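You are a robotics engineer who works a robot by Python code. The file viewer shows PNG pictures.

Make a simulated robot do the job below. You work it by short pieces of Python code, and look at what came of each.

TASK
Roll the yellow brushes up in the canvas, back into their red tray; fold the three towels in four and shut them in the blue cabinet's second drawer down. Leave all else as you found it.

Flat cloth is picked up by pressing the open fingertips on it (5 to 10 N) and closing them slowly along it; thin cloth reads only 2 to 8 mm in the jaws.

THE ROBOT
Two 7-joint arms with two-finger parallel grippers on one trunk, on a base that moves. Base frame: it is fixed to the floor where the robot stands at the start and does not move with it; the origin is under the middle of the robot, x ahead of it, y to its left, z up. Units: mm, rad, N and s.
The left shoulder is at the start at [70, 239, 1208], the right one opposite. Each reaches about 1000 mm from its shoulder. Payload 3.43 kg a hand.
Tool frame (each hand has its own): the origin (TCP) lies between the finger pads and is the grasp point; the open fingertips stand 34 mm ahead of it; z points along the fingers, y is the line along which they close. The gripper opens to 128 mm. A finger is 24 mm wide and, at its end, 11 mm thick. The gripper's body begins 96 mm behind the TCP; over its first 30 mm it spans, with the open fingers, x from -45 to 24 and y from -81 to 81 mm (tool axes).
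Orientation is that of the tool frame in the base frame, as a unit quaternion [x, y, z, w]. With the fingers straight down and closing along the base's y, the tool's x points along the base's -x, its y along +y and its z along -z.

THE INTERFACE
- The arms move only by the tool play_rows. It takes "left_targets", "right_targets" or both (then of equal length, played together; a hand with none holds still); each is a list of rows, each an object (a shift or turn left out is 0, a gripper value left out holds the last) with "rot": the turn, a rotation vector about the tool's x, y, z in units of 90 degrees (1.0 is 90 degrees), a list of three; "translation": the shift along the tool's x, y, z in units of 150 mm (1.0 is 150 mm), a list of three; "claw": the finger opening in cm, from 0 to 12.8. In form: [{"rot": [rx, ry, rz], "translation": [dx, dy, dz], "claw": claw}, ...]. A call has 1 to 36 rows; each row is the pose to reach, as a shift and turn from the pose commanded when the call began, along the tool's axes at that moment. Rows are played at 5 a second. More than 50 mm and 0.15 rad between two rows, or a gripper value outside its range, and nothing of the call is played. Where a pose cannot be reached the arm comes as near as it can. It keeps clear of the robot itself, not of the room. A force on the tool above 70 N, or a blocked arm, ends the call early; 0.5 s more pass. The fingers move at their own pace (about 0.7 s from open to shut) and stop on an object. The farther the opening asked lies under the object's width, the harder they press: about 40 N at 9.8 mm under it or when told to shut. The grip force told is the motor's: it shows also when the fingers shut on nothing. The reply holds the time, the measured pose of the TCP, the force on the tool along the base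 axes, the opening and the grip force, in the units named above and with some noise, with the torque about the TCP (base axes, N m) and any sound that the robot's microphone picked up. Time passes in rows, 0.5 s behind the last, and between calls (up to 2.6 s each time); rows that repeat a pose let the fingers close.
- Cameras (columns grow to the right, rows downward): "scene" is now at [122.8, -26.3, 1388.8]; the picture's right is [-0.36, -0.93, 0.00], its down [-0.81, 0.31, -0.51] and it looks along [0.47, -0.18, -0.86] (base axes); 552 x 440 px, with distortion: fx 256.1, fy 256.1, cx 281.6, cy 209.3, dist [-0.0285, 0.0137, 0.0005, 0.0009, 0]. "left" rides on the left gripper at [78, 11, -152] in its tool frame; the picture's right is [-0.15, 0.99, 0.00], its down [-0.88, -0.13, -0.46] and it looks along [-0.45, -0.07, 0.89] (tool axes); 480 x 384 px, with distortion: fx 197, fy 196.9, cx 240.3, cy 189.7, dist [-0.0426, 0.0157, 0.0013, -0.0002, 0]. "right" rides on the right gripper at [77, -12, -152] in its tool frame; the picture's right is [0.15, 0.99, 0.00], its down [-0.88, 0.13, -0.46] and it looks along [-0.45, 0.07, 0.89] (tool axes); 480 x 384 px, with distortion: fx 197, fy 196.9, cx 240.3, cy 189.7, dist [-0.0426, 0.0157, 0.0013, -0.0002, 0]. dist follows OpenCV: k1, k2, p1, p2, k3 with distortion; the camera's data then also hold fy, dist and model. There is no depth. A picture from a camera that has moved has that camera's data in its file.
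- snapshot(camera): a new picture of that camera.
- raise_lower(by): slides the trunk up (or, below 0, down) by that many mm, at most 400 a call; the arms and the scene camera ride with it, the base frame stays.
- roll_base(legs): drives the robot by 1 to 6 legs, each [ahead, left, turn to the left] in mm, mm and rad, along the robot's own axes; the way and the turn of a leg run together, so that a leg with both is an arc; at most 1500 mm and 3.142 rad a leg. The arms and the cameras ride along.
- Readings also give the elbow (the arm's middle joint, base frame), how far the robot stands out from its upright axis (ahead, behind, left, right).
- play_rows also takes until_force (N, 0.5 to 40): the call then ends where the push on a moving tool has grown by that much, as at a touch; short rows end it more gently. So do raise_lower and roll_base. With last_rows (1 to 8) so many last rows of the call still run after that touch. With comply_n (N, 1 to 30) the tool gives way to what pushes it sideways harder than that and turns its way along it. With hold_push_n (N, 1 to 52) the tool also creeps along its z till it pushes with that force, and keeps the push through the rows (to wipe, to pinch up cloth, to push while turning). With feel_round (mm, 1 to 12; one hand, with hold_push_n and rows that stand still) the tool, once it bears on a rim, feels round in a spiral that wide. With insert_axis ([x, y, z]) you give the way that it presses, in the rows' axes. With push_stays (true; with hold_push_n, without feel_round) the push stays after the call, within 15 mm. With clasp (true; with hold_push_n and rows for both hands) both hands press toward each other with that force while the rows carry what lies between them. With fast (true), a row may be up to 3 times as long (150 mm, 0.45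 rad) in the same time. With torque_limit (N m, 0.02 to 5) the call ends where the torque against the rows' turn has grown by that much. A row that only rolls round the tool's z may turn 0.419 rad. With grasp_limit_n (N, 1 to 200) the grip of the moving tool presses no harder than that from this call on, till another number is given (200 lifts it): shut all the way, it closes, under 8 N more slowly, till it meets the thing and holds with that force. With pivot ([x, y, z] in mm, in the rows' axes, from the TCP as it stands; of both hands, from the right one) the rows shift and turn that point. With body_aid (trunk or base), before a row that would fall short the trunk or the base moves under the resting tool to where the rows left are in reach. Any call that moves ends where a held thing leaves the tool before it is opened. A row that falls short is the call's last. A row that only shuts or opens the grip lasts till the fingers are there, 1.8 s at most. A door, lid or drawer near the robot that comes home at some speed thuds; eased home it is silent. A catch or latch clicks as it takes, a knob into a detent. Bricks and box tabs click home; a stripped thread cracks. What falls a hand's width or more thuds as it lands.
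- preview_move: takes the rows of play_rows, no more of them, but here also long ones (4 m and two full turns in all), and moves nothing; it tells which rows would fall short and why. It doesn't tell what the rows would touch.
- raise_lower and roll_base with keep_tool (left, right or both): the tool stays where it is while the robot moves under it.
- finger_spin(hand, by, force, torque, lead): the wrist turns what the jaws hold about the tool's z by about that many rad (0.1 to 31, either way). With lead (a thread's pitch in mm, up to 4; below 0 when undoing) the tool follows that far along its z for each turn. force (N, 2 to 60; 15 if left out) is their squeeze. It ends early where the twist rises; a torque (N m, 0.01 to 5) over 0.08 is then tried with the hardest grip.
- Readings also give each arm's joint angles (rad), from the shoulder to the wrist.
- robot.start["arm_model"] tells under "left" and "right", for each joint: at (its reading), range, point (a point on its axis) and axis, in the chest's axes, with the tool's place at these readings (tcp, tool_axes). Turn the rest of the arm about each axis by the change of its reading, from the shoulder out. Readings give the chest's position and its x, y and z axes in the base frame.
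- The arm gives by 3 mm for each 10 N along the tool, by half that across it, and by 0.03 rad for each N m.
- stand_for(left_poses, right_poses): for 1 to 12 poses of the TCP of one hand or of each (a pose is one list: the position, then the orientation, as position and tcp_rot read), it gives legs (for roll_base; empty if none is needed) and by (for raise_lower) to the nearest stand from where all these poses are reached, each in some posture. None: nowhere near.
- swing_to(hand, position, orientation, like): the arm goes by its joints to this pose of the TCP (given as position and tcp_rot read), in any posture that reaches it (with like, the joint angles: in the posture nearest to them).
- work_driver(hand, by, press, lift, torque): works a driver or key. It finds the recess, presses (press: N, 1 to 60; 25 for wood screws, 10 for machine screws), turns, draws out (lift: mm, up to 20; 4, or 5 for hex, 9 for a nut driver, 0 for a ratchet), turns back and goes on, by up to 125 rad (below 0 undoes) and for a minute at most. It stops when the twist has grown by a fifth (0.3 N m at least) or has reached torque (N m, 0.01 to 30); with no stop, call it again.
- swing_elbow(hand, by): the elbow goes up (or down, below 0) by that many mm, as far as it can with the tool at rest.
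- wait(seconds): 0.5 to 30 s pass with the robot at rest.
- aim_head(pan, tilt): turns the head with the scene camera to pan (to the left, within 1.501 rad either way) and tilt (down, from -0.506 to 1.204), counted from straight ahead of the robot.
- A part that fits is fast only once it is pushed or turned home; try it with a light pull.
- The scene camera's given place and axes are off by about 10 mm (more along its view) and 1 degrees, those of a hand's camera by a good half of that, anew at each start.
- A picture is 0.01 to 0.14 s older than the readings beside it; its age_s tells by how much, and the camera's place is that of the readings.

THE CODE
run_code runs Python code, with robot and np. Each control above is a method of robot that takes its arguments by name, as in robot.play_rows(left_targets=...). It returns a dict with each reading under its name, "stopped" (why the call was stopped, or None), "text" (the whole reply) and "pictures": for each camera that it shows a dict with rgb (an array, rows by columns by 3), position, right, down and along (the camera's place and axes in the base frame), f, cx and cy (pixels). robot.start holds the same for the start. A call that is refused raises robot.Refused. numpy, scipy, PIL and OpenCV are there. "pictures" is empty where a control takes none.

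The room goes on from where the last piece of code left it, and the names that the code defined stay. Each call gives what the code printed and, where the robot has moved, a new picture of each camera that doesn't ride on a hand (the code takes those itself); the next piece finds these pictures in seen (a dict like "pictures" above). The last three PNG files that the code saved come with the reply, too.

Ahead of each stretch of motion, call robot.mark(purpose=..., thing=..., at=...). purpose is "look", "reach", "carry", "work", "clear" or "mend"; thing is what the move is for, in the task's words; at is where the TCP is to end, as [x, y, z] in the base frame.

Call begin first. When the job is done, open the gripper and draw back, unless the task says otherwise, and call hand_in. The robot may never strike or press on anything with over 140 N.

Request:
begin()

```text
The code runs in /workdir/runs/start0.
time_s: 0.0
left_position: [336.5, 131.3, 643.8]
left_tcp_rot: [0.0, 1.0, -0.001, -0.001]
left_contact_force: [0.0, 0.0, 0.0]
left_torque: [0.0, 0.0, 0.0]
left_opening: 127.8
left_finger_force: 0.0
left_joint angles: [0.358, 0.572, -1.159, 2.133, 0.557, -1.714, 1.255]
left_elbow: [214.0, 446.0, 860.0]
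right_position: [360.9, -253.8, 655.4]
right_tcp_rot: [0.0, 1.0, 0.0, 0.0]
right_contact_force: [0.0, 0.0, 0.0]
right_torque: [0.0, 0.0, 0.0]
right_opening: 127.8
right_finger_force: 0.0
right_joint angles: [-0.145, 0.045, 0.007, 2.152, 0.051, -2.005, 0.019]
right_elbow: [41.0, -259.0, 779.0]
trunk travel left (down, up): [-688.0, 252.0]
robot x, y, heading: [1.6, 3.4, -0.004]
stands out: [410.0, 300.0, 530.0, 340.0]
chest position: [2.3, 0.3, 1207.3]
chest axes: [[1.0, 0.0, -0.0019], [0.0, 1.0, -0.0003], [0.0019, 0.0003, 1.0]]
head pan, tilt: [-0.363, 1.037]
at 0 s; pictures: scene
```

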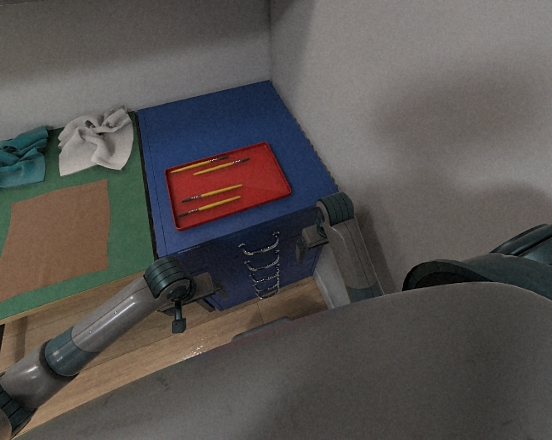

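```python
import numpy as np, cv2
from PIL import Image
s=robot.start
for k,v in s.items():
    if k!='pictures': print(k, v if k!='text' else '')
for k,p in s['pictures'].items():
    print(k,{a:(b if a!='rgb' else b.shape) for a,b in p.items()})
def save(p,name,sc=2,crop=None):
    im=p['rgb'] if isinstance(p,dict) else p
    if crop: 
        x0,y0,x1,y1=crop; im=im[y0:y1,x0:x1]
    im=cv2.resize(im,None,fx=sc,fy=sc,interpolation=cv2.INTER_CUBIC)
    Image.fromarray(im).save(name)
save(s['pictures']['scene'],'a.png',2)
r=robot.snapshot(camera='left'); print(r.keys()); save(r['pictures']['left'],'b.png',2)
r=robot.snapshot(camera='right'); save(r['pictures']['right'],'c.png',2)
```

```text
stopped None
text 
time_s 0.0
left_position [336.5, 131.3, 643.8]
left_tcp_rot [0.0, 1.0, -0.001, -0.001]
left_contact_force [0.0, 0.0, 0.0]
left_torque [0.0, 0.0, 0.0]
left_opening 127.8
left_finger_force 0.0
left_joint angles [0.358, 0.572, -1.159, 2.133, 0.557, -1.714, 1.255]
left_elbow [214.0, 446.0, 860.0]
right_position [360.9, -253.8, 655.4]
right_tcp_rot [0.0, 1.0, 0.0, 0.0]
right_contact_force [0.0, 0.0, 0.0]
right_torque [0.0, 0.0, 0.0]
right_opening 127.8
right_finger_force 0.0
right_joint angles [-0.145, 0.045, 0.007, 2.152, 0.051, -2.005, 0.019]
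right_elbow [41.0, -259.0, 779.0]
trunk travel left (down, up) [-688.0, 252.0]
robot x, y, heading [1.6, 3.4, -0.004]
stands out [410.0, 300.0, 530.0, 340.0]
chest position [2.3, 0.3, 1207.3]
chest axes [[1.0, 0.0, -0.0019], [0.0, 1.0, -0.0003], [0.0019, 0.0003, 1.0]]
head pan, tilt [-0.363, 1.037]
arm_model {'left': {'at': [0.35709, 0.57229, -1.1589, 2.13227, 0.55659, -1.71461, 1.25402], 'range': [[-1.15192, 2.96706], [-0.40143, 2.56563], [-2.56563, 2.56563], [0.03491, 2.51327], [-2.86234, 2.86234], [-2.00713, 2.00713], [-3.00197, 3.00197]], 'point': [[67.7, 162.9, 0.5], [67.7, 239.1, 0.6], [105.6, 308.7, -100.6], [212.1, 446.0, -347.1], [263.0, 346.3, -358.9], [333.4, 131.1, -325.8], [333.5, 131.0, -380.8]], 'axis': [[0.0, -1.0, -0.0003], [0.9362, -0.0001, 0.3514], [-0.2954, -0.5418, 0.7869], [-0.7818, -0.3364, -0.5251], [-0.3075, 0.9405, -0.1446], [-0.9504, -0.3112, -0.0027], [-0.003, 0.0004, 1.0]], 'slides': [False, False, False, False, False, False, False], 'tcp': [334.1, 131.0, -561.8], 'tool_axes': [[-1.0, 0.0003, -0.003], [0.0003, 1.0, -0.0004], [0.003, -0.0004, -1.0]]}, 'right': {'at': [-0.14486, 0.04451, 0.00768, 2.15286, 0.04992, -2.00608, 0.01937], 'range': [[-1.15192, 2.96706], [-0.40143, 2.56563], [-2.56563, 2.56563], [0.03491, 2.51327], [-2.86234, 2.86234], [-2.00713, 2.00713], [-3.00197, 3.00197]], 'point': [[67.7, -163.6, 0.4], [67.7, -239.8, 0.4], [49.4, -245.5, -126.7], [39.0, -259.0, -427.8], [150.4, -258.4, -411.6], [357.6, -254.3, -314.3], [357.7, -254.2, -369.3]], 'axis': [[0.0, -1.0, -0.0003], [-0.9898, 0.0, 0.1424], [-0.1422, -0.0442, -0.9888], [-0.0012, -0.999, 0.0449], [0.905, 0.018, 0.425], [0.0201, -0.9998, -0.0003], [0.0036, 0.0004, -1.0]], 'slides': [False, False, False, False, False, False, False], 'tcp': [358.4, -254.2, -550.3], 'tool_axes':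 [[-1.0, -0.0007, -0.0036], [-0.0007, 1.0, 0.0004], [0.0036, 0.0004, -1.0]]}}
scene {'position': array([ 122.8,  -26.3, 1388.8]), 'right': array([-0.3553, -0.9348,  0.001 ]), 'down': array([-0.8057,  0.3057, -0.5074]), 'along': array([ 0.474 , -0.181 , -0.8617]), 'f': 256.1, 'cx': 281.6, 'cy': 209.3, 'fy': 256.1, 'dist': array([-0.0285,  0.0137,  0.0005,  0.0009,  0.    ]), 'model': 'radial', 'age_s': 0.03, 'rgb': (440, 552, 3)}
right {'position': array([ 283. , -265.1,  808.4]), 'right': array([-0.1467,  0.9892,  0.0017]), 'down': array([0.881 , 0.1299, 0.455 ]), 'along': array([ 0.4499,  0.0682, -0.8905]), 'f': 197.0, 'cx': 240.3, 'cy': 189.7, 'fy': 196.9, 'dist': array([-0.0426,  0.0157,  0.0013, -0.0002,  0.    ]), 'model': 'radial', 'age_s': 0.017, 'rgb': (384, 480, 3)}
left {'position': array([259.6, 143.2, 795.8]), 'right': array([1.470e-01, 9.892e-01, 5.000e-04]), 'down': array([ 0.8812, -0.1312,  0.4542]), 'along': array([ 0.4493, -0.0663, -0.891 ]), 'f': 197.0, 'cx': 240.3, 'cy': 189.7, 'fy': 196.9, 'dist': array([-0.0426,  0.0157,  0.0013, -0.0002,  0.    ]), 'model': 'radial', 'age_s': 0.05, 'rgb': (384, 480, 3)}
dict_keys(['stopped', 'text', 'taken', 'pictures'])
at 0 s; pictures: a.png, b.png, c.png
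```

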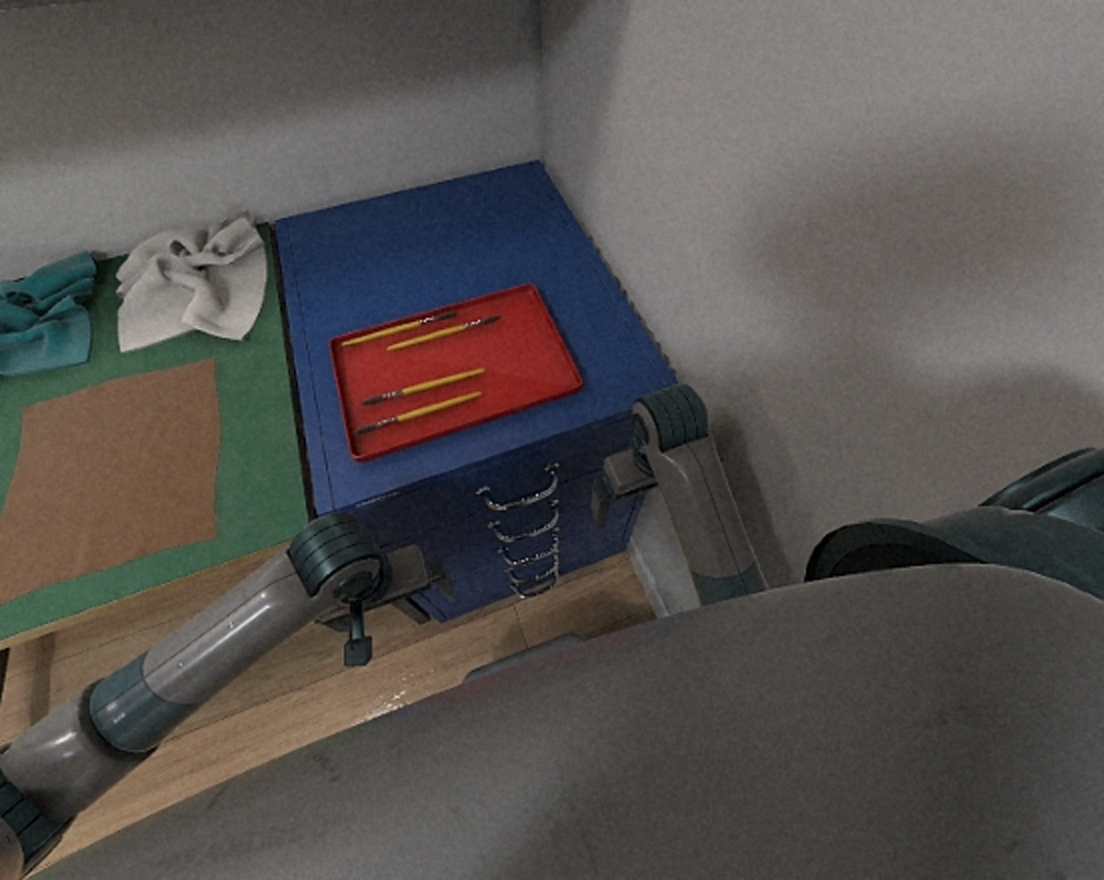

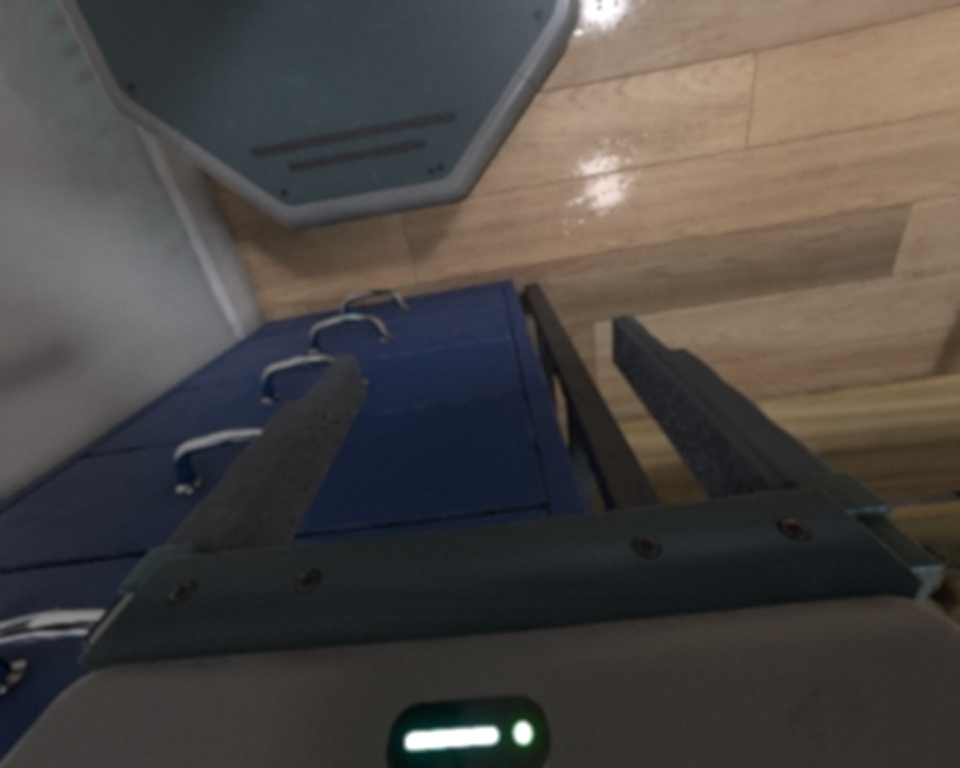

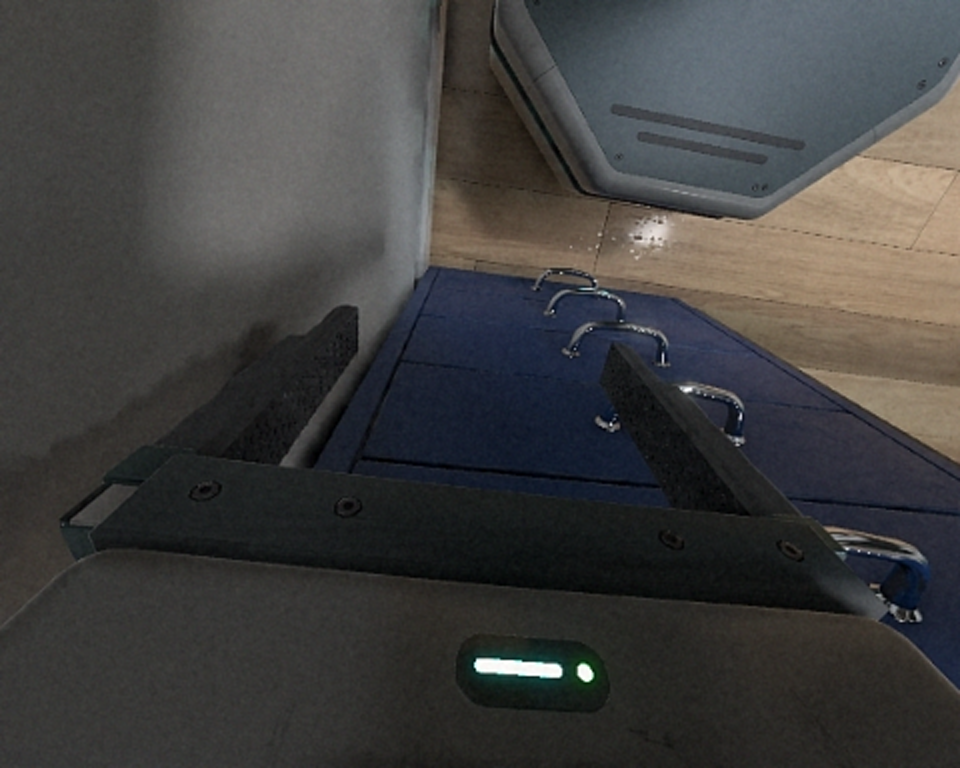

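```python
P0=s['pictures']['scene']; PL0=s['pictures']['left']; PR0=s['pictures']['right']
robot.mark(purpose='look',thing='canvas and towels',at=[336,131,644])
r=robot.aim_head(pan=0.55,tilt=0.85)
print(r['text'])
P1=robot.snapshot(camera='scene')['pictures']['scene']
save(P1,'a.png',2)
print({a:b for a,b in P1.items() if a!='rgb'})
```

```text
time_s: 1.6
left_position: [336.3, 131.9, 644.0]
left_tcp_rot: [0.0, 1.0, -0.001, -0.001]
left_contact_force: [-0.2, 0.2, -0.1]
left_torque: [-0.02, -0.03, 0.01]
left_opening: 127.8
left_finger_force: 0.1
left_joint angles: [0.356, 0.574, -1.159, 2.133, 0.559, -1.714, 1.253]
left_elbow: [214.0, 447.0, 860.0]
right_position: [361.0, -253.9, 655.1]
right_tcp_rot: [0.0, 1.0, 0.0, -0.001]
right_contact_force: [0.0, 0.0, -0.2]
right_torque: [-0.01, 0.01, 0.0]
right_opening: 127.8
right_finger_force: 0.0
right_joint angles: [-0.145, 0.045, 0.007, 2.152, 0.051, -2.005, 0.019]
right_elbow: [41.0, -259.0, 779.0]
trunk travel left (down, up): [-688.0, 252.0]
robot x, y, heading: [1.6, 3.4, -0.004]
stands out: [410.0, 300.0, 530.0, 340.0]
chest position: [2.3, 0.4, 1207.3]
chest axes: [[1.0, 0.0, -0.0019], [0.0, 1.0, -0.0003], [0.0019, 0.0003, 1.0]]
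head pan, tilt: [0.552, 0.85]
{'position': array([ 127.8,   46.6, 1404. ]), 'right': array([ 5.236e-01, -8.520e-01, -8.000e-04]), 'down': array([-0.6414, -0.3936, -0.6586]), 'along': array([ 0.5608,  0.3453, -0.7525]), 'f': 256.1, 'cx': 281.6, 'cy': 209.3, 'fy': 256.1, 'dist': array([-0.0285,  0.0137,  0.0005,  0.0009,  0.    ]), 'model': 'radial', 'age_s': 0.034}
at 2 s; pictures: scene, a.png
```

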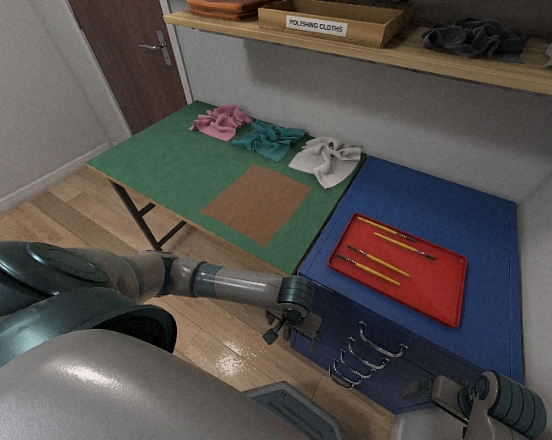

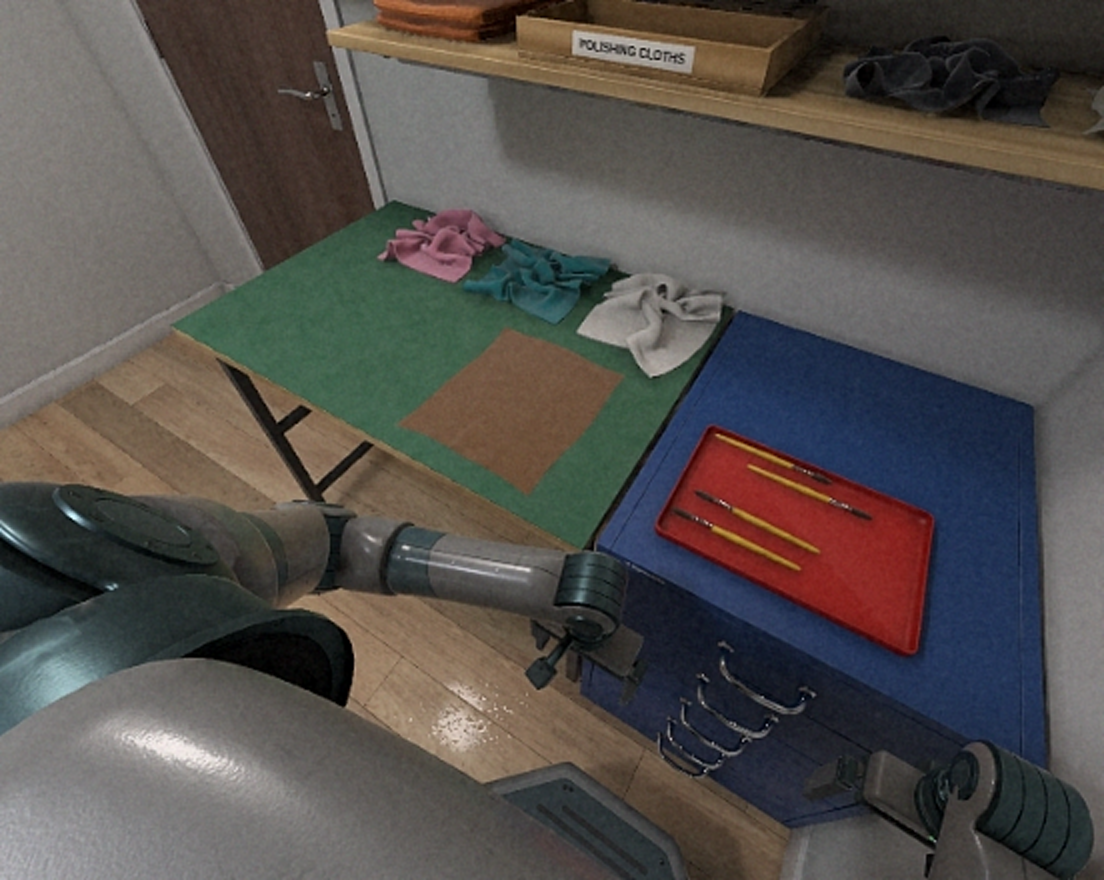

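```python
robot.mark(purpose='look',thing='shelf over the towels',at=[336,131,644])
r=robot.aim_head(pan=0.35,tilt=0.35)
P2=robot.snapshot(camera='scene')['pictures']['scene']
save(P2,'a.png',2)
print({a:b for a,b in P2.items() if a!='rgb'})
def Kof(p): return np.array([[p['f'],0,p['cx']],[0,p['fy'],p['cy']],[0,0,1.]])
def ray(p,u,v):
    xy=cv2.undistortPoints(np.array([[[u,v]]],float),Kof(p),np.array(p['dist'],float))[0,0]
    d=xy[0]*np.array(p['right'])+xy[1]*np.array(p['down'])+np.array(p['along'])
    return np.array(p['position'],float),d/np.linalg.norm(d)
def onz(p,u,v,z):
    o,d=ray(p,u,v); return o+d*(z-o[2])/d[2]
def onx(p,u,v,x):
    o,d=ray(p,u,v); return o+d*(x-o[0])/d[0]
def tri(*obs):
    A=np.zeros((3,3));b=np.zeros(3);rs=[]
    for p,u,v in obs:
        o,d=ray(p,u,v);M=np.eye(3)-np.outer(d,d);A+=M;b+=M@o;rs.append((o,M))
    X=np.linalg.solve(A,b)
    return X,[round(float(np.linalg.norm(M@(X-o))),1) for o,M in rs]
def proj(p,X):
    X=np.atleast_2d(np.array(X,float))-np.array(p['position'])
    R=np.array([p['right'],p['down'],p['along']])
    c=X@R.T
    uv,_=cv2.projectPoints(c.reshape(-1,1,3),np.zeros(3),np.zeros(3),Kof(p),np.array(p['dist'],float))
    return uv.reshape(-1,2)
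np.set_printoptions(precision=1,suppress=True)
```

```text
{'position': array([ 153.5,   37.4, 1453.6]), 'right': array([ 3.445e-01, -9.388e-01, -4.000e-04]), 'down': array([-0.3258, -0.1191, -0.9379]), 'along': array([ 0.8805,  0.3232, -0.3469]), 'f': 256.1, 'cx': 281.6, 'cy': 209.3, 'fy': 256.1, 'dist': array([-0.0285,  0.0137,  0.0005,  0.0009,  0.    ]), 'model': 'radial', 'age_s': 0.026}
at 3 s; pictures: scene, a.png
```

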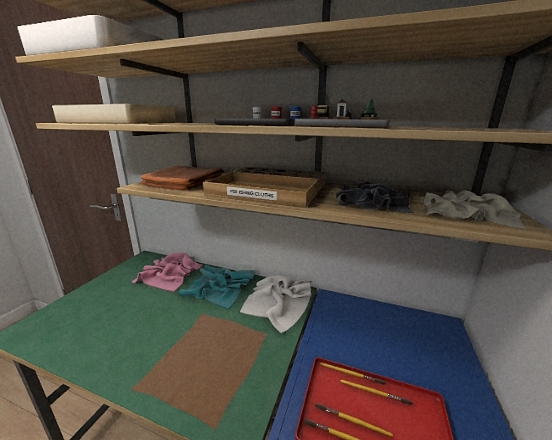

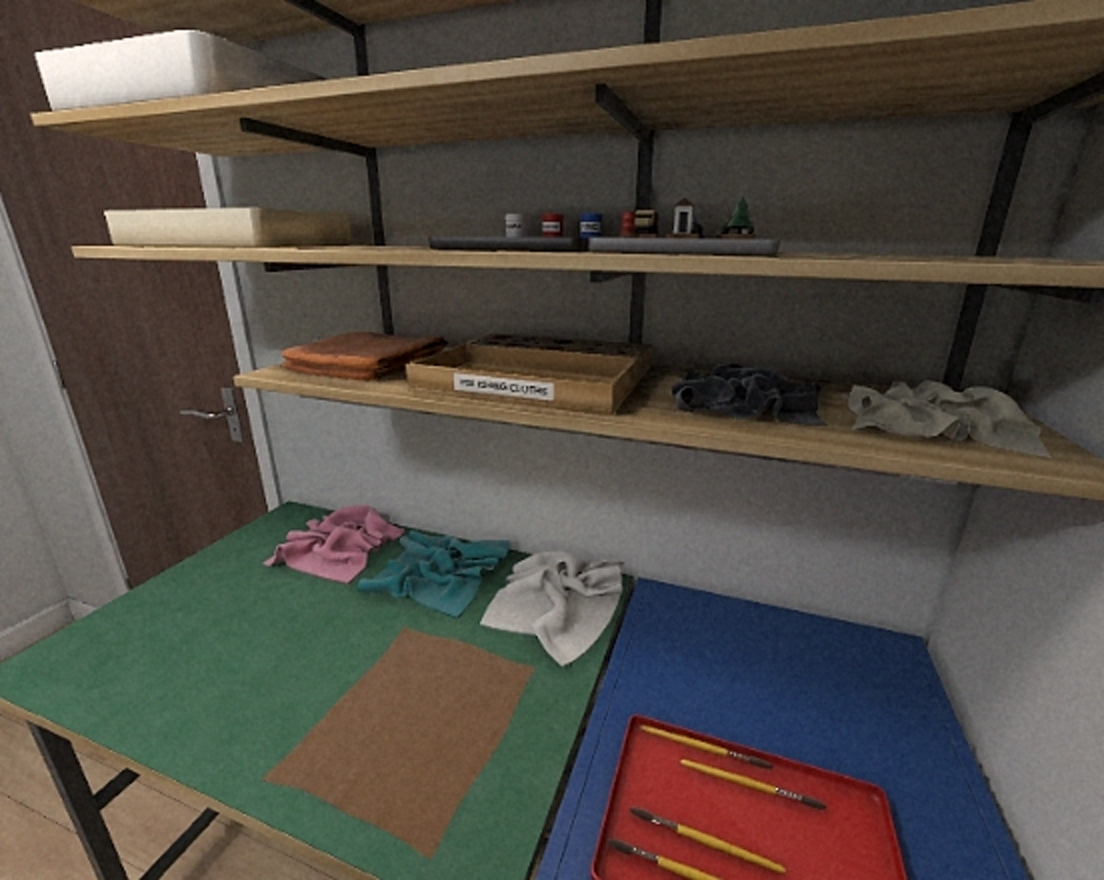

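```python
def h(p,u,v,sc=2): return (p,(u+0.5)/sc-0.5,(v+0.5)/sc-0.5)
print('floor corners',onz(*h(PL0,512,282),0),onz(*h(PR0,678,298),0),onz(*h(PR0,430,266),0),onz(*h(PL0,265,322),0), onz(*h(P0,440,621),0), onz(*h(P1,582,695),0))
print('cab back left',tri(h(P0,275,221),h(P1,738,311),h(P2,638,578)))
print('cab back right',tri(h(P0,539,161),h(P1,1033,406),h(P2,925,638)))
print('canvas BR',tri(h(P0,213,359),h(P1,622,377),h(P2,533,667)))
print('canvas BL',tri(h(P0,23,406),h(P1,508,329),h(P2,402,629)))
print('canvas FR',tri(h(P0,216,538),h(P1,528,492),h(P2,429,857)))
print('canvas FL',tri(h(P1,400,425),h(P2,265,779)))
print('white corner',tri(h(P0,241,340),h(P1,653,377),h(P2,562,666)))
print('white corner',tri(h(P0,121,351),h(P1,577,333),h(P2,481,623)))
print('shelf corner',tri(h(P1,328,33),h(P2,235,378)))
print('table BL',tri(h(P1,392,201),h(P2,289,502)))
save(P0,'a.png',6,(210,200,330,320)); save(P1,'b.png',6,(310,300,430,420)); save(PR0,'c.png',4,(240,120,480,330))
```

```text
floor corners [450.5 178.3   0. ] [438.7 178.9   0. ] [ 451.2 -342.9    0. ] [ 455.5 -351.4    0. ] [437.8 192.3   0. ] [421.1 175.1   0. ]
cab back left (array([1044.4,  193.1,  767.4]), [5.0, 5.1, 5.1])
cab back right (array([1045.6, -325. ,  770.2]), [1.1, 3.2, 2.6])
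canvas BR (array([753.8, 309.3, 763.1]), [4.2, 6.8, 4.6])
canvas BL (array([709.5, 527.4, 812.7]), [7.0, 8.0, 8.9])
canvas FR (array([452.3, 309.9, 772.4]), [2.9, 2.9, 4.4])
canvas FL (array([476.1, 607.9, 717.1]), [5.0, 5.0])
white corner (array([739.3, 249.6, 801.9]), [2.4, 5.5, 6.1])
white corner (array([791.9, 426.1, 788.3]), [5.8, 7.1, 5.0])
shelf corner (array([ 774. ,  888.4, 1207.1]), [3.3, 3.3])
table BL (array([1145.3, 1289.6,  680. ]), [3.1, 3.1])
at 3 s; pictures: a.png, b.png, c.png
```

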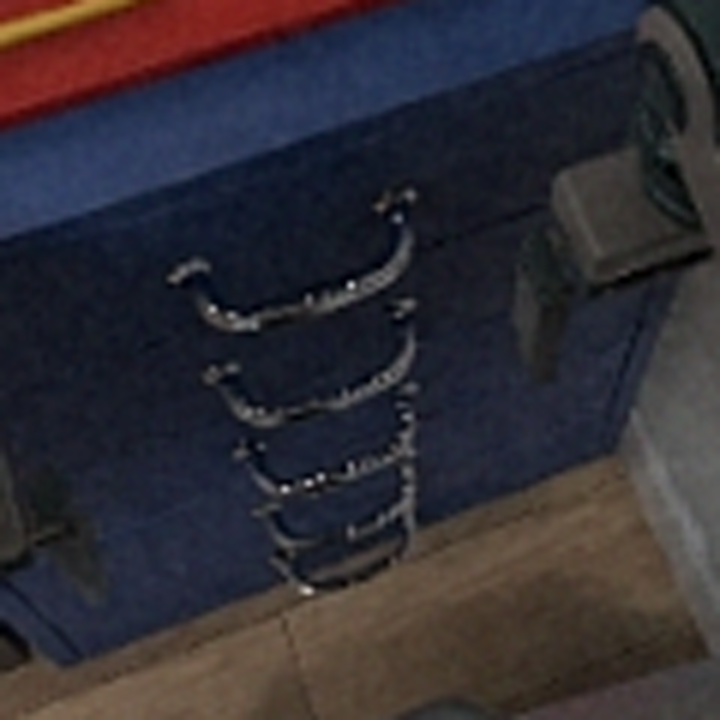

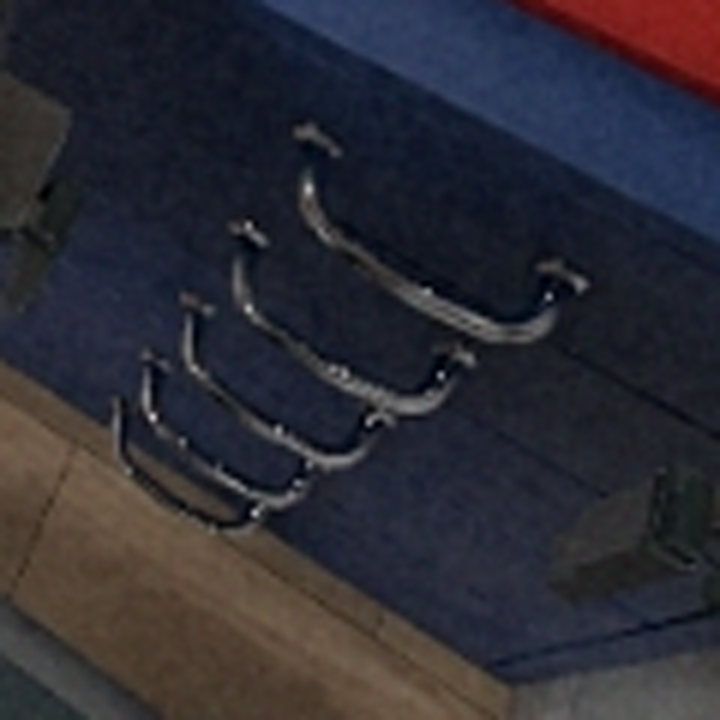

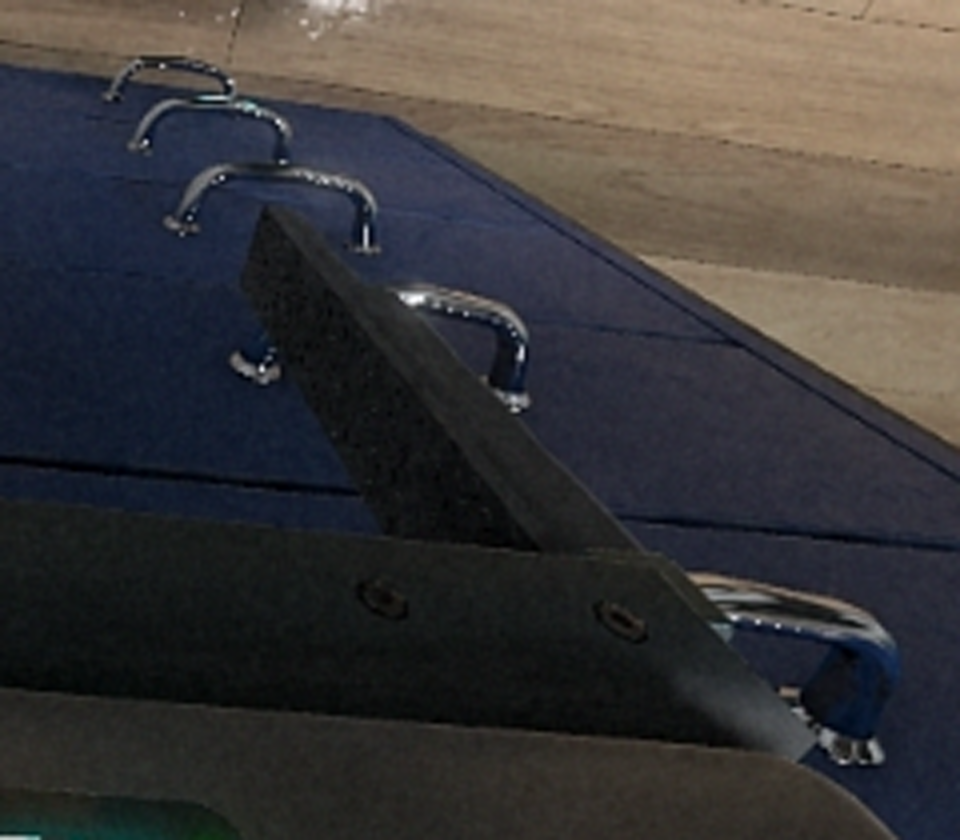

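```python
def hc(p,u,v,sc,x0,y0): return (p,(u+0.5)/sc-0.5+x0,(v+0.5)/sc-0.5+y0)
a=lambda u,v:hc(P0,u,v,6,210,200); b=lambda u,v:hc(P1,u,v,6,310,300); c=lambda u,v:hc(PR0,u,v,4,240,120); l=lambda u,v:h(PL0,u,v)
print('h1 L',tri(a(188,270),b(316,138),c(852,745)))
print('h1 R',tri(a(396,200),b(562,274),l(8,675)))
print('h2 L',tri(a(220,374),b(250,232),c(510,400)))
print('h2 R',tri(a(402,306),b(455,353),c(254,367),l(188,487)))
print('h3 L',tri(a(248,450),b(196,303),c(366,246)))
print('h3 R',tri(a(405,388),b(380,415),c(181,224),l(268,400)))
print('h4 R',tri(c(140,146),l(315,350)))
print('h2 R hands',tri(c(254,367),l(188,487)))
def top(p,z,x0,x1,y0,y1,sc=1.0,grid=50):
    # image: up=+x, left=+y
    W=int((y1-y0)*sc);H=int((x1-x0)*sc)
    ys=y1-(np.arange(W)+0.5)/sc; xs=x1-(np.arange(H)+0.5)/sc
    Y,X=np.meshgrid(ys,xs)
    pts=np.stack([X.ravel(),Y.ravel(),np.full(X.size,z)],1)
    c=(pts-np.array(p['position']))@np.array([p['right'],p['down'],p['along']]).T
    zc=np.where(c[:,2]>1,c[:,2],np.nan)
    x=c[:,0]/zc;y=c[:,1]/zc;r2=x*x+y*y;k1,k2,p1,p2,k3=p['dist']
    f=1+k1*r2+k2*r2*r2
    u=(x*f+2*p1*x*y+p2*(r2+2*x*x))*p['f']+p['cx'];v=(y*f+p1*(r2+2*y*y)+2*p2*x*y)*p['fy']+p['cy']
    u=np.nan_to_num(u,nan=-99).clip(-99,9999);v=np.nan_to_num(v,nan=-99).clip(-99,9999)
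    im=cv2.remap(p['rgb'],u.reshape(H,W).astype(np.float32),v.reshape(H,W).astype(np.float32),cv2.INTER_CUBIC)
    if grid:
        ov=im.copy()
        for gx in range(int(np.ceil(x0/grid))*grid,int(x1)+1,grid):
            r=int((x1-gx)*sc); cv2.line(ov,(0,r),(W,r),(255,255,255),1)
        for gy in range(int(np.ceil(y0/grid))*grid,int(y1)+1,grid):
            cc=int((y1-gy)*sc); cv2.line(ov,(cc,0),(cc,H),(255,255,255),1)
        im=cv2.addWeighted(im,0.8,ov,0.2,0)
        st=grid if grid*sc>=45 else 2*grid
        for gx in range(int(np.ceil(x0/st))*st,int(x1)+1,st):
            cv2.putText(im,str(gx),(2,int((x1-gx)*sc)-2),0,0.4,(255,255,0),1)
        for gy in range(int(np.ceil(y0/st))*st,int(y1)+1,st):
            cv2.putText(im,str(gy),(int((y1-gy)*sc)+2,12),0,0.4,(255,255,0),1)
    return im
def sv(im,name): Image.fromarray(im).save(name)
sv(top(P1,760,380,1120,-400,1300,0.8),'a.png'); sv(top(P0,760,380,1120,-400,700,0.8),'b.png'); sv(top(P2,760,380,1120,-400,1300,0.8),'c.png')
```

```text
h1 L (array([437.2, -21.5, 687.2]), [2.9, 6.5, 5.8])
h1 R (array([ 437.2, -127.6,  688.1]), [0.5, 6.8, 6.3])
h2 L (array([437.7, -20.9, 536.6]), [4.5, 7.4, 7.1])
h2 R (array([ 439.1, -132.4,  543.1]), [4.7, 10.2, 6.6, 9.9])
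h3 L (array([437.1, -20.3, 382.8]), [3.7, 7.4, 6.0])
h3 R (array([ 437.5, -133.5,  398.7]), [6.5, 11.2, 6.2, 10.4])
h4 R (array([ 444.7, -138. ,  248.6]), [3.4, 3.4])
h2 R hands (array([ 446.6, -137. ,  542.3]), [4.4, 4.4])
at 3 s; pictures: a.png, b.png, c.png
```

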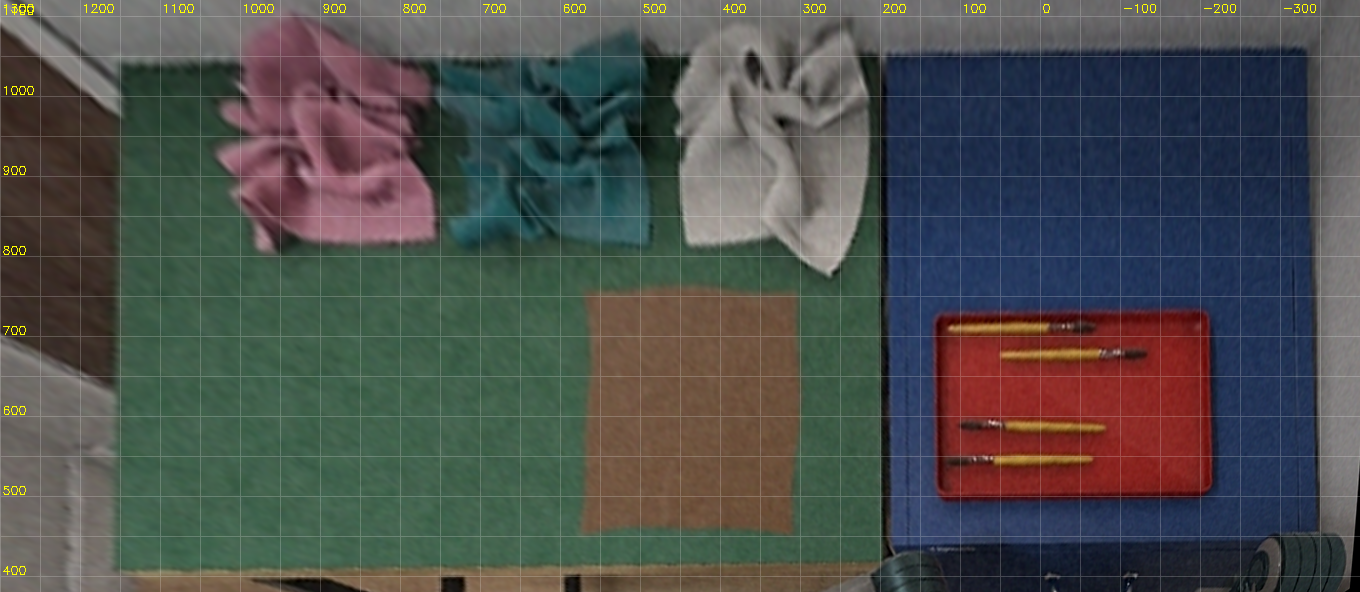

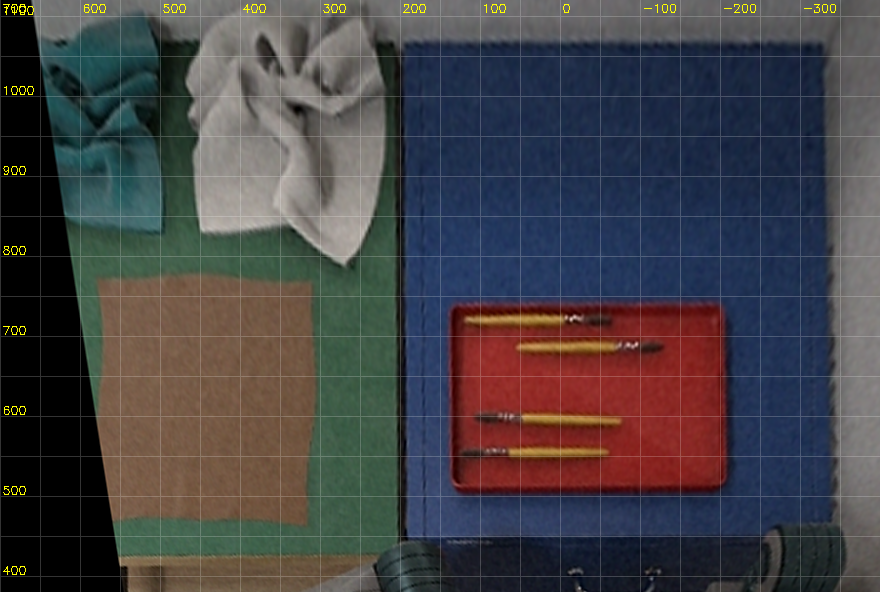

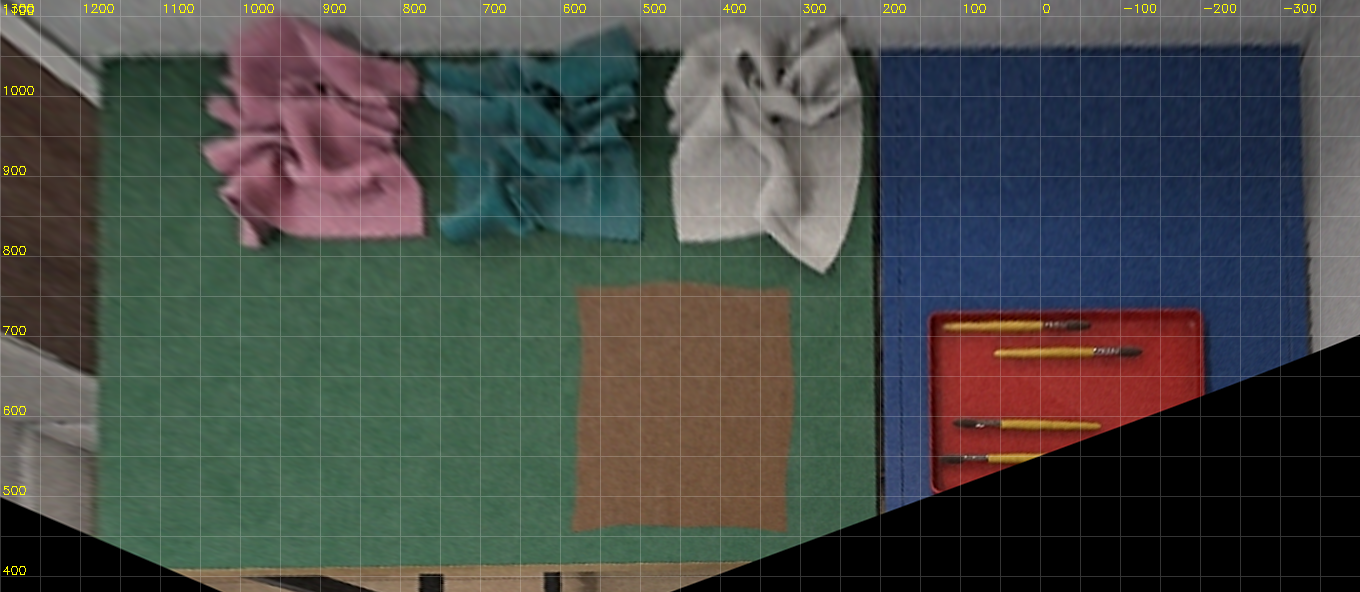

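```python
from scipy.spatial.transform import Rotation as Rot
def pose(r,hand): return np.array(r[hand+'_position'],float),Rot.from_quat(r[hand+'_tcp_rot']).as_matrix()
for hand,P,nm in(('left',PL0,'a.png'),('right',PR0,'b.png')):
    p,R=pose(s,hand)
    pts=[p+R@np.array(v) for v in[(12,-64,34),(-12,-64,34),(12,64,34),(-12,64,34),(12,-75,34),(12,75,34)]]
    uv=proj(P,pts);print(uv)
    x0,y0=140,130;sc=6
    im=cv2.resize(P['rgb'][y0:y0+100,x0:x0+210],None,fx=sc,fy=sc,interpolation=cv2.INTER_CUBIC)
    im=(255*(im/255.)**0.6).astype(np.uint8)
    for u,v in uv: cv2.circle(im,(int((u-x0+.5)*sc),int((v-y0+.5)*sc)),3,(255,0,0),-1)
    sv(im,nm)
save(P1,'c.png',6,(180,90,380,200))
```

```text
[[175.8 172.7]
 [182.3 193.3]
 [302.6 154.8]
 [302.7 177. ]
 [165.5 174.3]
 [313.9 153.2]]
[[177.1 155.3]
 [177.  177.5]
 [303.1 172.9]
 [296.7 193.3]
 [165.9 153.8]
 [313.3 174.4]]
at 3 s; pictures: a.png, b.png, c.png
```

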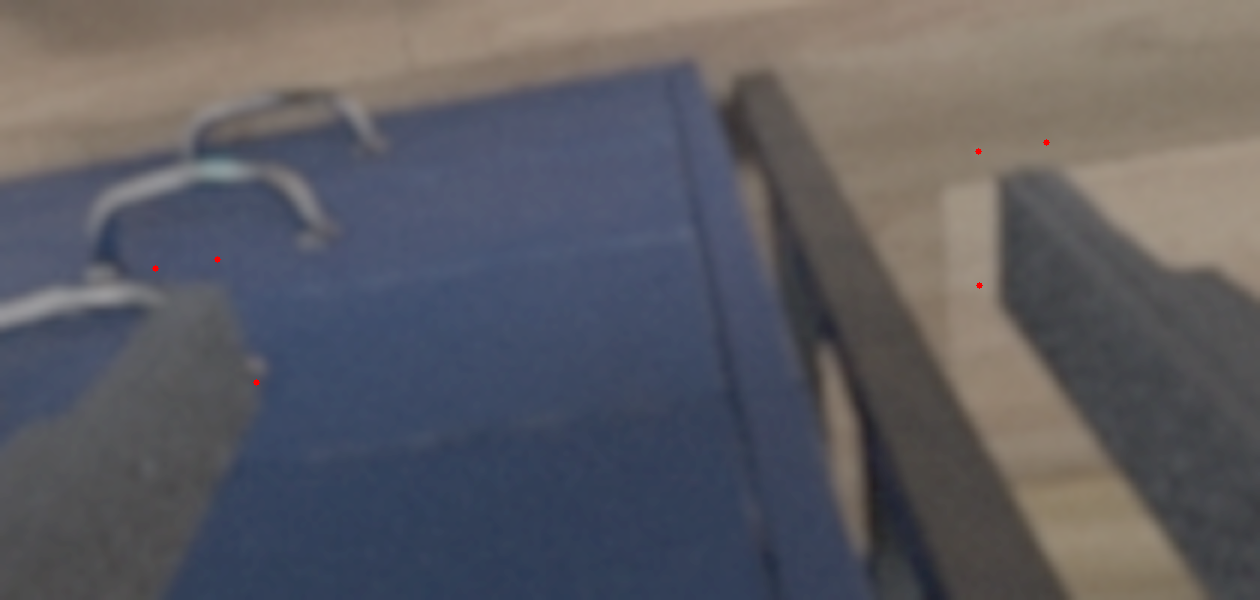

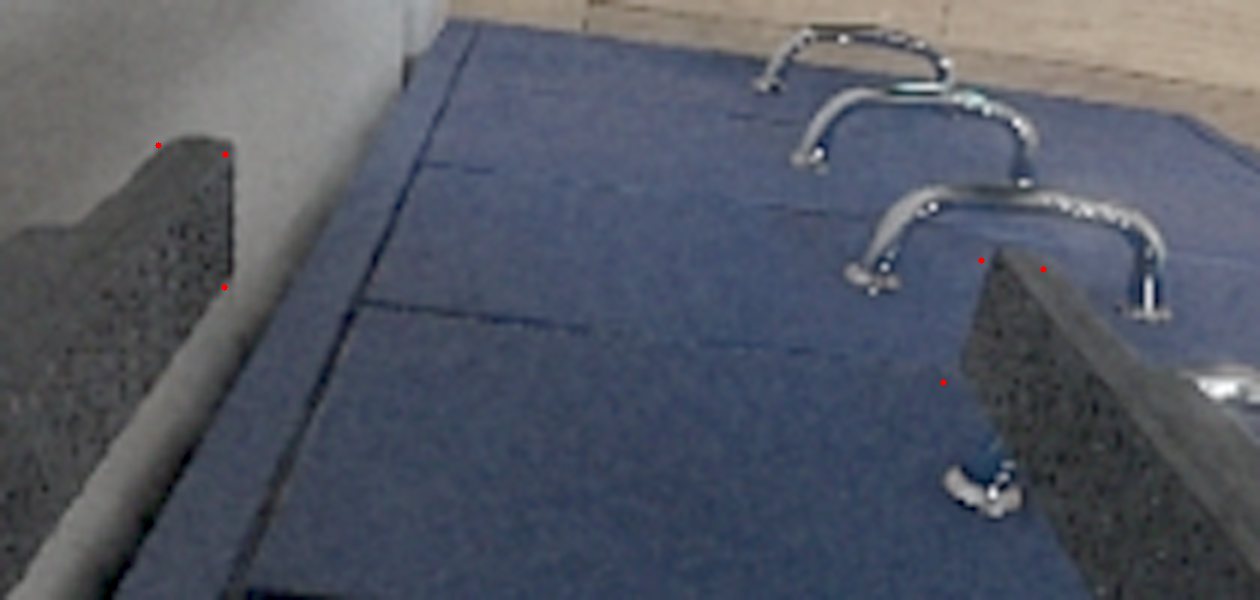

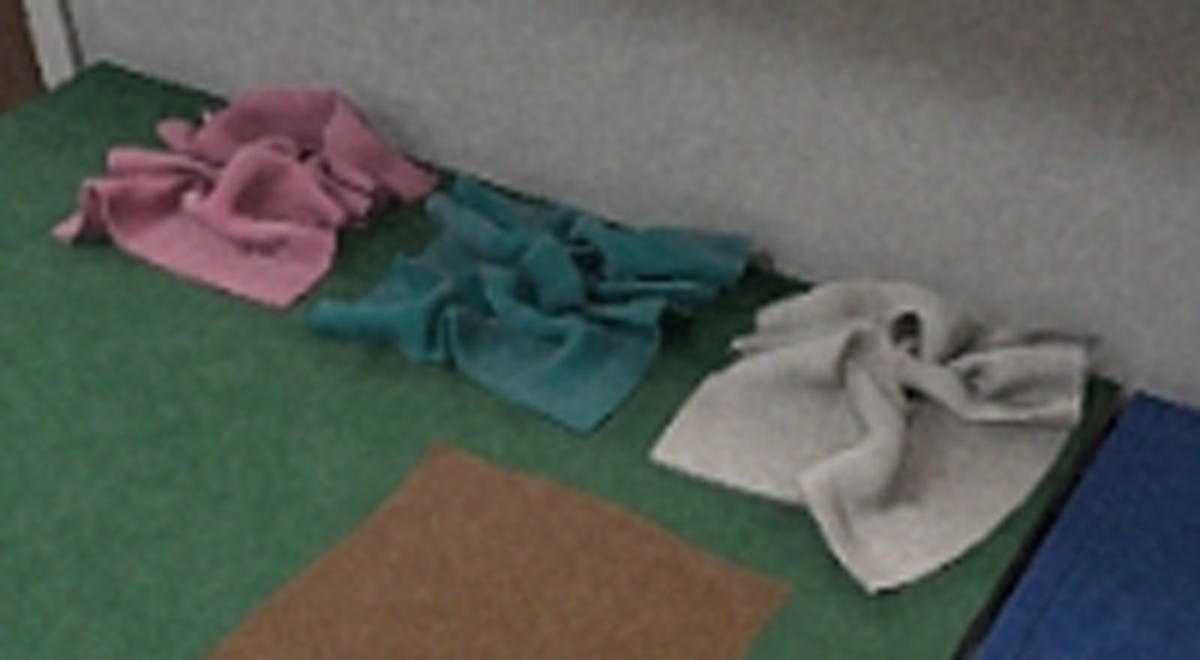

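```python
from scipy.optimize import least_squares
from scipy.spatial.transform import Slerp
AM=s['arm_model']
def fk(hand,q,chest=np.zeros(3),allpts=False):
    m=AM[hand];R=np.eye(3);t=np.zeros(3);pts=[]
    for i in range(7):
        a=np.array(m['axis'][i]);a=a/np.linalg.norm(a);p=np.array(m['point'][i])
        pts.append(R@p+t+chest)
        Ri=Rot.from_rotvec(a*(q[i]-m['at'][i])).as_matrix()
        t=t+R@(p-Ri@p);R=R@Ri
    P=R@np.array(m['tcp'])+t+chest;RR=R@np.array(m['tool_axes']).T
    return (P,RR,pts) if allpts else (P,RR)
def ik(hand,P,R,chest,q0=None,w=0.02):
    m=AM[hand];lo,hi=np.array(m['range']).T;mid=(lo+hi)/2
    q0=np.array(m['at']) if q0 is None else np.array(q0)
    def f(q):
        p,r=fk(hand,q,chest)
        return np.r_[(p-P)/100,Rot.from_matrix(r@R.T).as_rotvec()*2,w*((q-mid)/(hi-lo)*2)**3]
    o=least_squares(f,np.clip(q0,lo+1e-3,hi-1e-3),bounds=(lo,hi))
    p,r,pts=fk(hand,o.x,chest,True)
    return o.x,np.linalg.norm(p-P),np.linalg.norm(Rot.from_matrix(r@R.T).as_rotvec()),pts[3],np.min(np.minimum(o.x-lo,hi-o.x))
RD=np.array([[-1,0,0],[0,1,0],[0,0,-1.]])
def ori(yaw=0,pitch=0,roll=0):
    # fingers down, turned by yaw about z; then pitch>0 points the fingers ahead (+x); roll>0 points them to +y
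    return Rot.from_euler('x',roll,degrees=True).as_matrix()@Rot.from_euler('y',-pitch,degrees=True).as_matrix()@Rot.from_euler('z',yaw,degrees=True).as_matrix()@RD
print(ori(0,30)[:,2],ori(90)[:,0],ori(0,0,30)[:,2])
np.set_printoptions(precision=2,suppress=True)
for dz in(100,170,240):
    ch=np.array([90,440,1207+dz]);print('dz',dz)
    for hand,P,R in[('right',(550,30,800),ori(90)),('right',(715,30,800),ori(90)),('right',(750,375,800),ori(90)),('right',(690,375,795),ori(90,-25)),('right',(640,375,790),ori(90,55)),('right',(520,375,795),ori(90,-25)),('right',(500,375,790),ori(90,55)),('left',(750,510,800),ori(-90)),('right',(660,440,800),ori(180,75)),('right',(460,440,800),ori(180,75)),('right',(460,440,800),ori(0,75)),('right',(460,290,800),ori(0,0))]:
        q,e,er,el,mg=ik(hand,np.array(P,float),R,ch,[0.3,0.5,0.5,1.6,0,-1.5,0] if hand=='right' else [0.3,0.5,-0.5,1.6,0,-1.5,0]);print(hand,P,q,round(e),round(er,2),el.round(),round(mg,2))
```

```text
[ 0.5  0.  -0.9] [-0. -1.  0.] [ 0.   0.5 -0.9]
dz 100
right (550, 30, 800) [ 0.79  1.13 -1.34  1.89  1.1  -1.23 -0.77] 0 0.0 [ 313. -174. 1164.] 0.62
right (715, 30, 800) [ 1.02  0.84 -1.4   1.34  1.27 -1.25 -1.06] 0 0.0 [ 424.  -98. 1151.] 0.76
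right (750, 375, 800) [ 1.13  0.25 -1.56  1.18  1.21 -1.32 -0.6 ] 0 0.0 [ 542.  126. 1130.] 0.65
right (690, 375, 795) [ 1.16  0.14 -1.64  0.88  1.63 -1.53 -0.83] 0 0.0 [ 549.  172. 1133.] 0.47
right (640, 375, 790) [ 0.14  0.27 -0.88  1.88 -0.5  -1.19 -0.55] 0 0.0 [239. 110. 895.] 0.64
right (520, 375, 795) [ 1.1   0.38 -1.73  1.63  1.53 -1.4  -0.32] 0 0.0 [ 521.   71. 1119.] 0.61
right (500, 375, 790) [-0.17  0.29 -0.9   2.1  -0.75 -1.2  -0.55] 0 0.0 [107. 104. 892.] 0.42
left (750, 510, 800) [ 1.13  0.26 -1.56  1.18  1.21 -1.32 -0.61] 0 0.0 [ 541.  759. 1130.] 0.66
right (660, 440, 800) [-0.23 -0.4  -0.12  1.66 -0.27 -0.16  3.  ] 7 0.1 [101. 371. 917.] 0.0
right (460, 440, 800) [-0.25  0.19 -1.05  1.87  1.75  1.07  1.42] 0 0.0 [ 68. 145. 891.] 0.6
right (460, 440, 800) [-0.2   0.22 -1.11  1.87 -1.36 -1.14  1.43] 0 0.0 [ 87. 136. 889.] 0.62
right (460, 290, 800) [ 0.95  0.67 -1.71  2.19  0.86 -1.45  1.6 ] 0 0.0 [ 443.  -42. 1097.] 0.32
dz 170
right (550, 30, 800) [ 0.64  1.04 -1.27  1.74  1.02 -1.15 -0.82] 0 0.0 [ 311. -154. 1189.] 0.77
right (715, 30, 800) [ 0.89  0.75 -1.31  1.17  1.2  -1.18 -1.14] 0 0.0 [ 423.  -70. 1174.] 0.82
right (750, 375, 800) [ 1.    0.18 -1.47  0.99  1.1  -1.27 -0.72] 0 0.0 [ 520.  155. 1151.] 0.58
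right (690, 375, 795) [ 1.03  0.02 -1.52  0.58  1.47 -1.51 -1.01] 0 0.0 [ 526.  224. 1158.] 0.42
right (640, 375, 790) [ 0.17  0.29 -0.98  1.68 -0.58 -1.07 -0.34] 0 0.0 [249. 104. 969.] 0.69
right (520, 375, 795) [ 0.97  0.34 -1.69  1.46  1.43 -1.39 -0.43] 0 0.0 [ 497.   88. 1139.] 0.62
right (500, 375, 790) [-0.12  0.32 -0.98  1.89 -0.81 -1.11 -0.33] 0 0.0 [126.  92. 963.] 0.63
left (750, 510, 800) [ 1.    0.19 -1.47  1.    1.1  -1.27 -0.72] 0 0.0 [ 519.  729. 1151.] 0.59
right (660, 440, 800) [ 0.1   0.08 -0.92  1.39  1.9   0.87  1.59] 0 0.0 [223. 190. 953.] 0.48
right (460, 440, 800) [-0.22  0.17 -1.04  1.64  1.66  1.04  1.64] 0 0.0 [ 80. 154. 958.] 0.58
right (460, 440, 800) [-0.16  0.21 -1.14  1.64 -1.43 -1.13  1.65] 0 0.0 [103. 142. 955.] 0.61
right (460, 290, 800) [ 0.75  0.65 -1.61  2.03  0.74 -1.41  1.46] 0 0.0 [ 403.  -34. 1114.] 0.48
dz 240
right (550, 30, 800) [ 0.52  0.94 -1.2   1.56  0.96 -1.08 -0.9 ] 0 0.0 [ 308. -127. 1213.] 0.93
right (715, 30, 800) [ 0.78  0.63 -1.2   0.94  1.13 -1.11 -1.28] 0 0.0 [ 424.  -27. 1198.] 0.9
right (750, 375, 800) [ 0.9   0.06 -1.36  0.7   1.   -1.16 -0.89] 0 0.0 [ 498.  206. 1185.] 0.46
right (690, 375, 795) [ 0.93 -0.15 -1.23  0.18  1.17 -1.39 -1.25] 9 0.05 [ 501.  295. 1207.] 0.14
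right (640, 375, 790) [ 0.21  0.27 -1.08  1.44 -0.67 -0.95 -0.12] 0 0.0 [ 263.  115. 1040.] 0.67
right (520, 375, 795) [ 0.83  0.28 -1.62  1.25  1.33 -1.36 -0.56] 0 0.0 [ 469.  115. 1164.] 0.64
right (500, 375, 790) [-0.07  0.31 -1.06  1.65 -0.89 -1.03 -0.11] 0 0.0 [ 146.   96. 1031.] 0.71
left (750, 510, 800) [ 0.89  0.07 -1.36  0.71  1.   -1.17 -0.89] 0 0.0 [ 498.  679. 1185.] 0.48
right (660, 440, 800) [ 0.16  0.03 -0.97  1.09  1.73  0.86  1.9 ] 0 0.0 [ 244.  212. 1027.] 0.44
right (460, 440, 800) [-0.17  0.13 -1.06  1.36  1.56  1.05  1.89] 0 0.0 [ 101.  173. 1022.] 0.53
right (460, 440, 800) [-0.1   0.16 -1.18  1.36 -1.49 -1.14  1.89] 0 0.0 [ 126.  161. 1021.] 0.56
right (460, 290, 800) [ 0.57  0.61 -1.49  1.85  0.64 -1.34  1.32] 0 0.0 [ 362.  -17. 1138.] 0.67
at 3 s; pictures: none, as the robot has not moved
```

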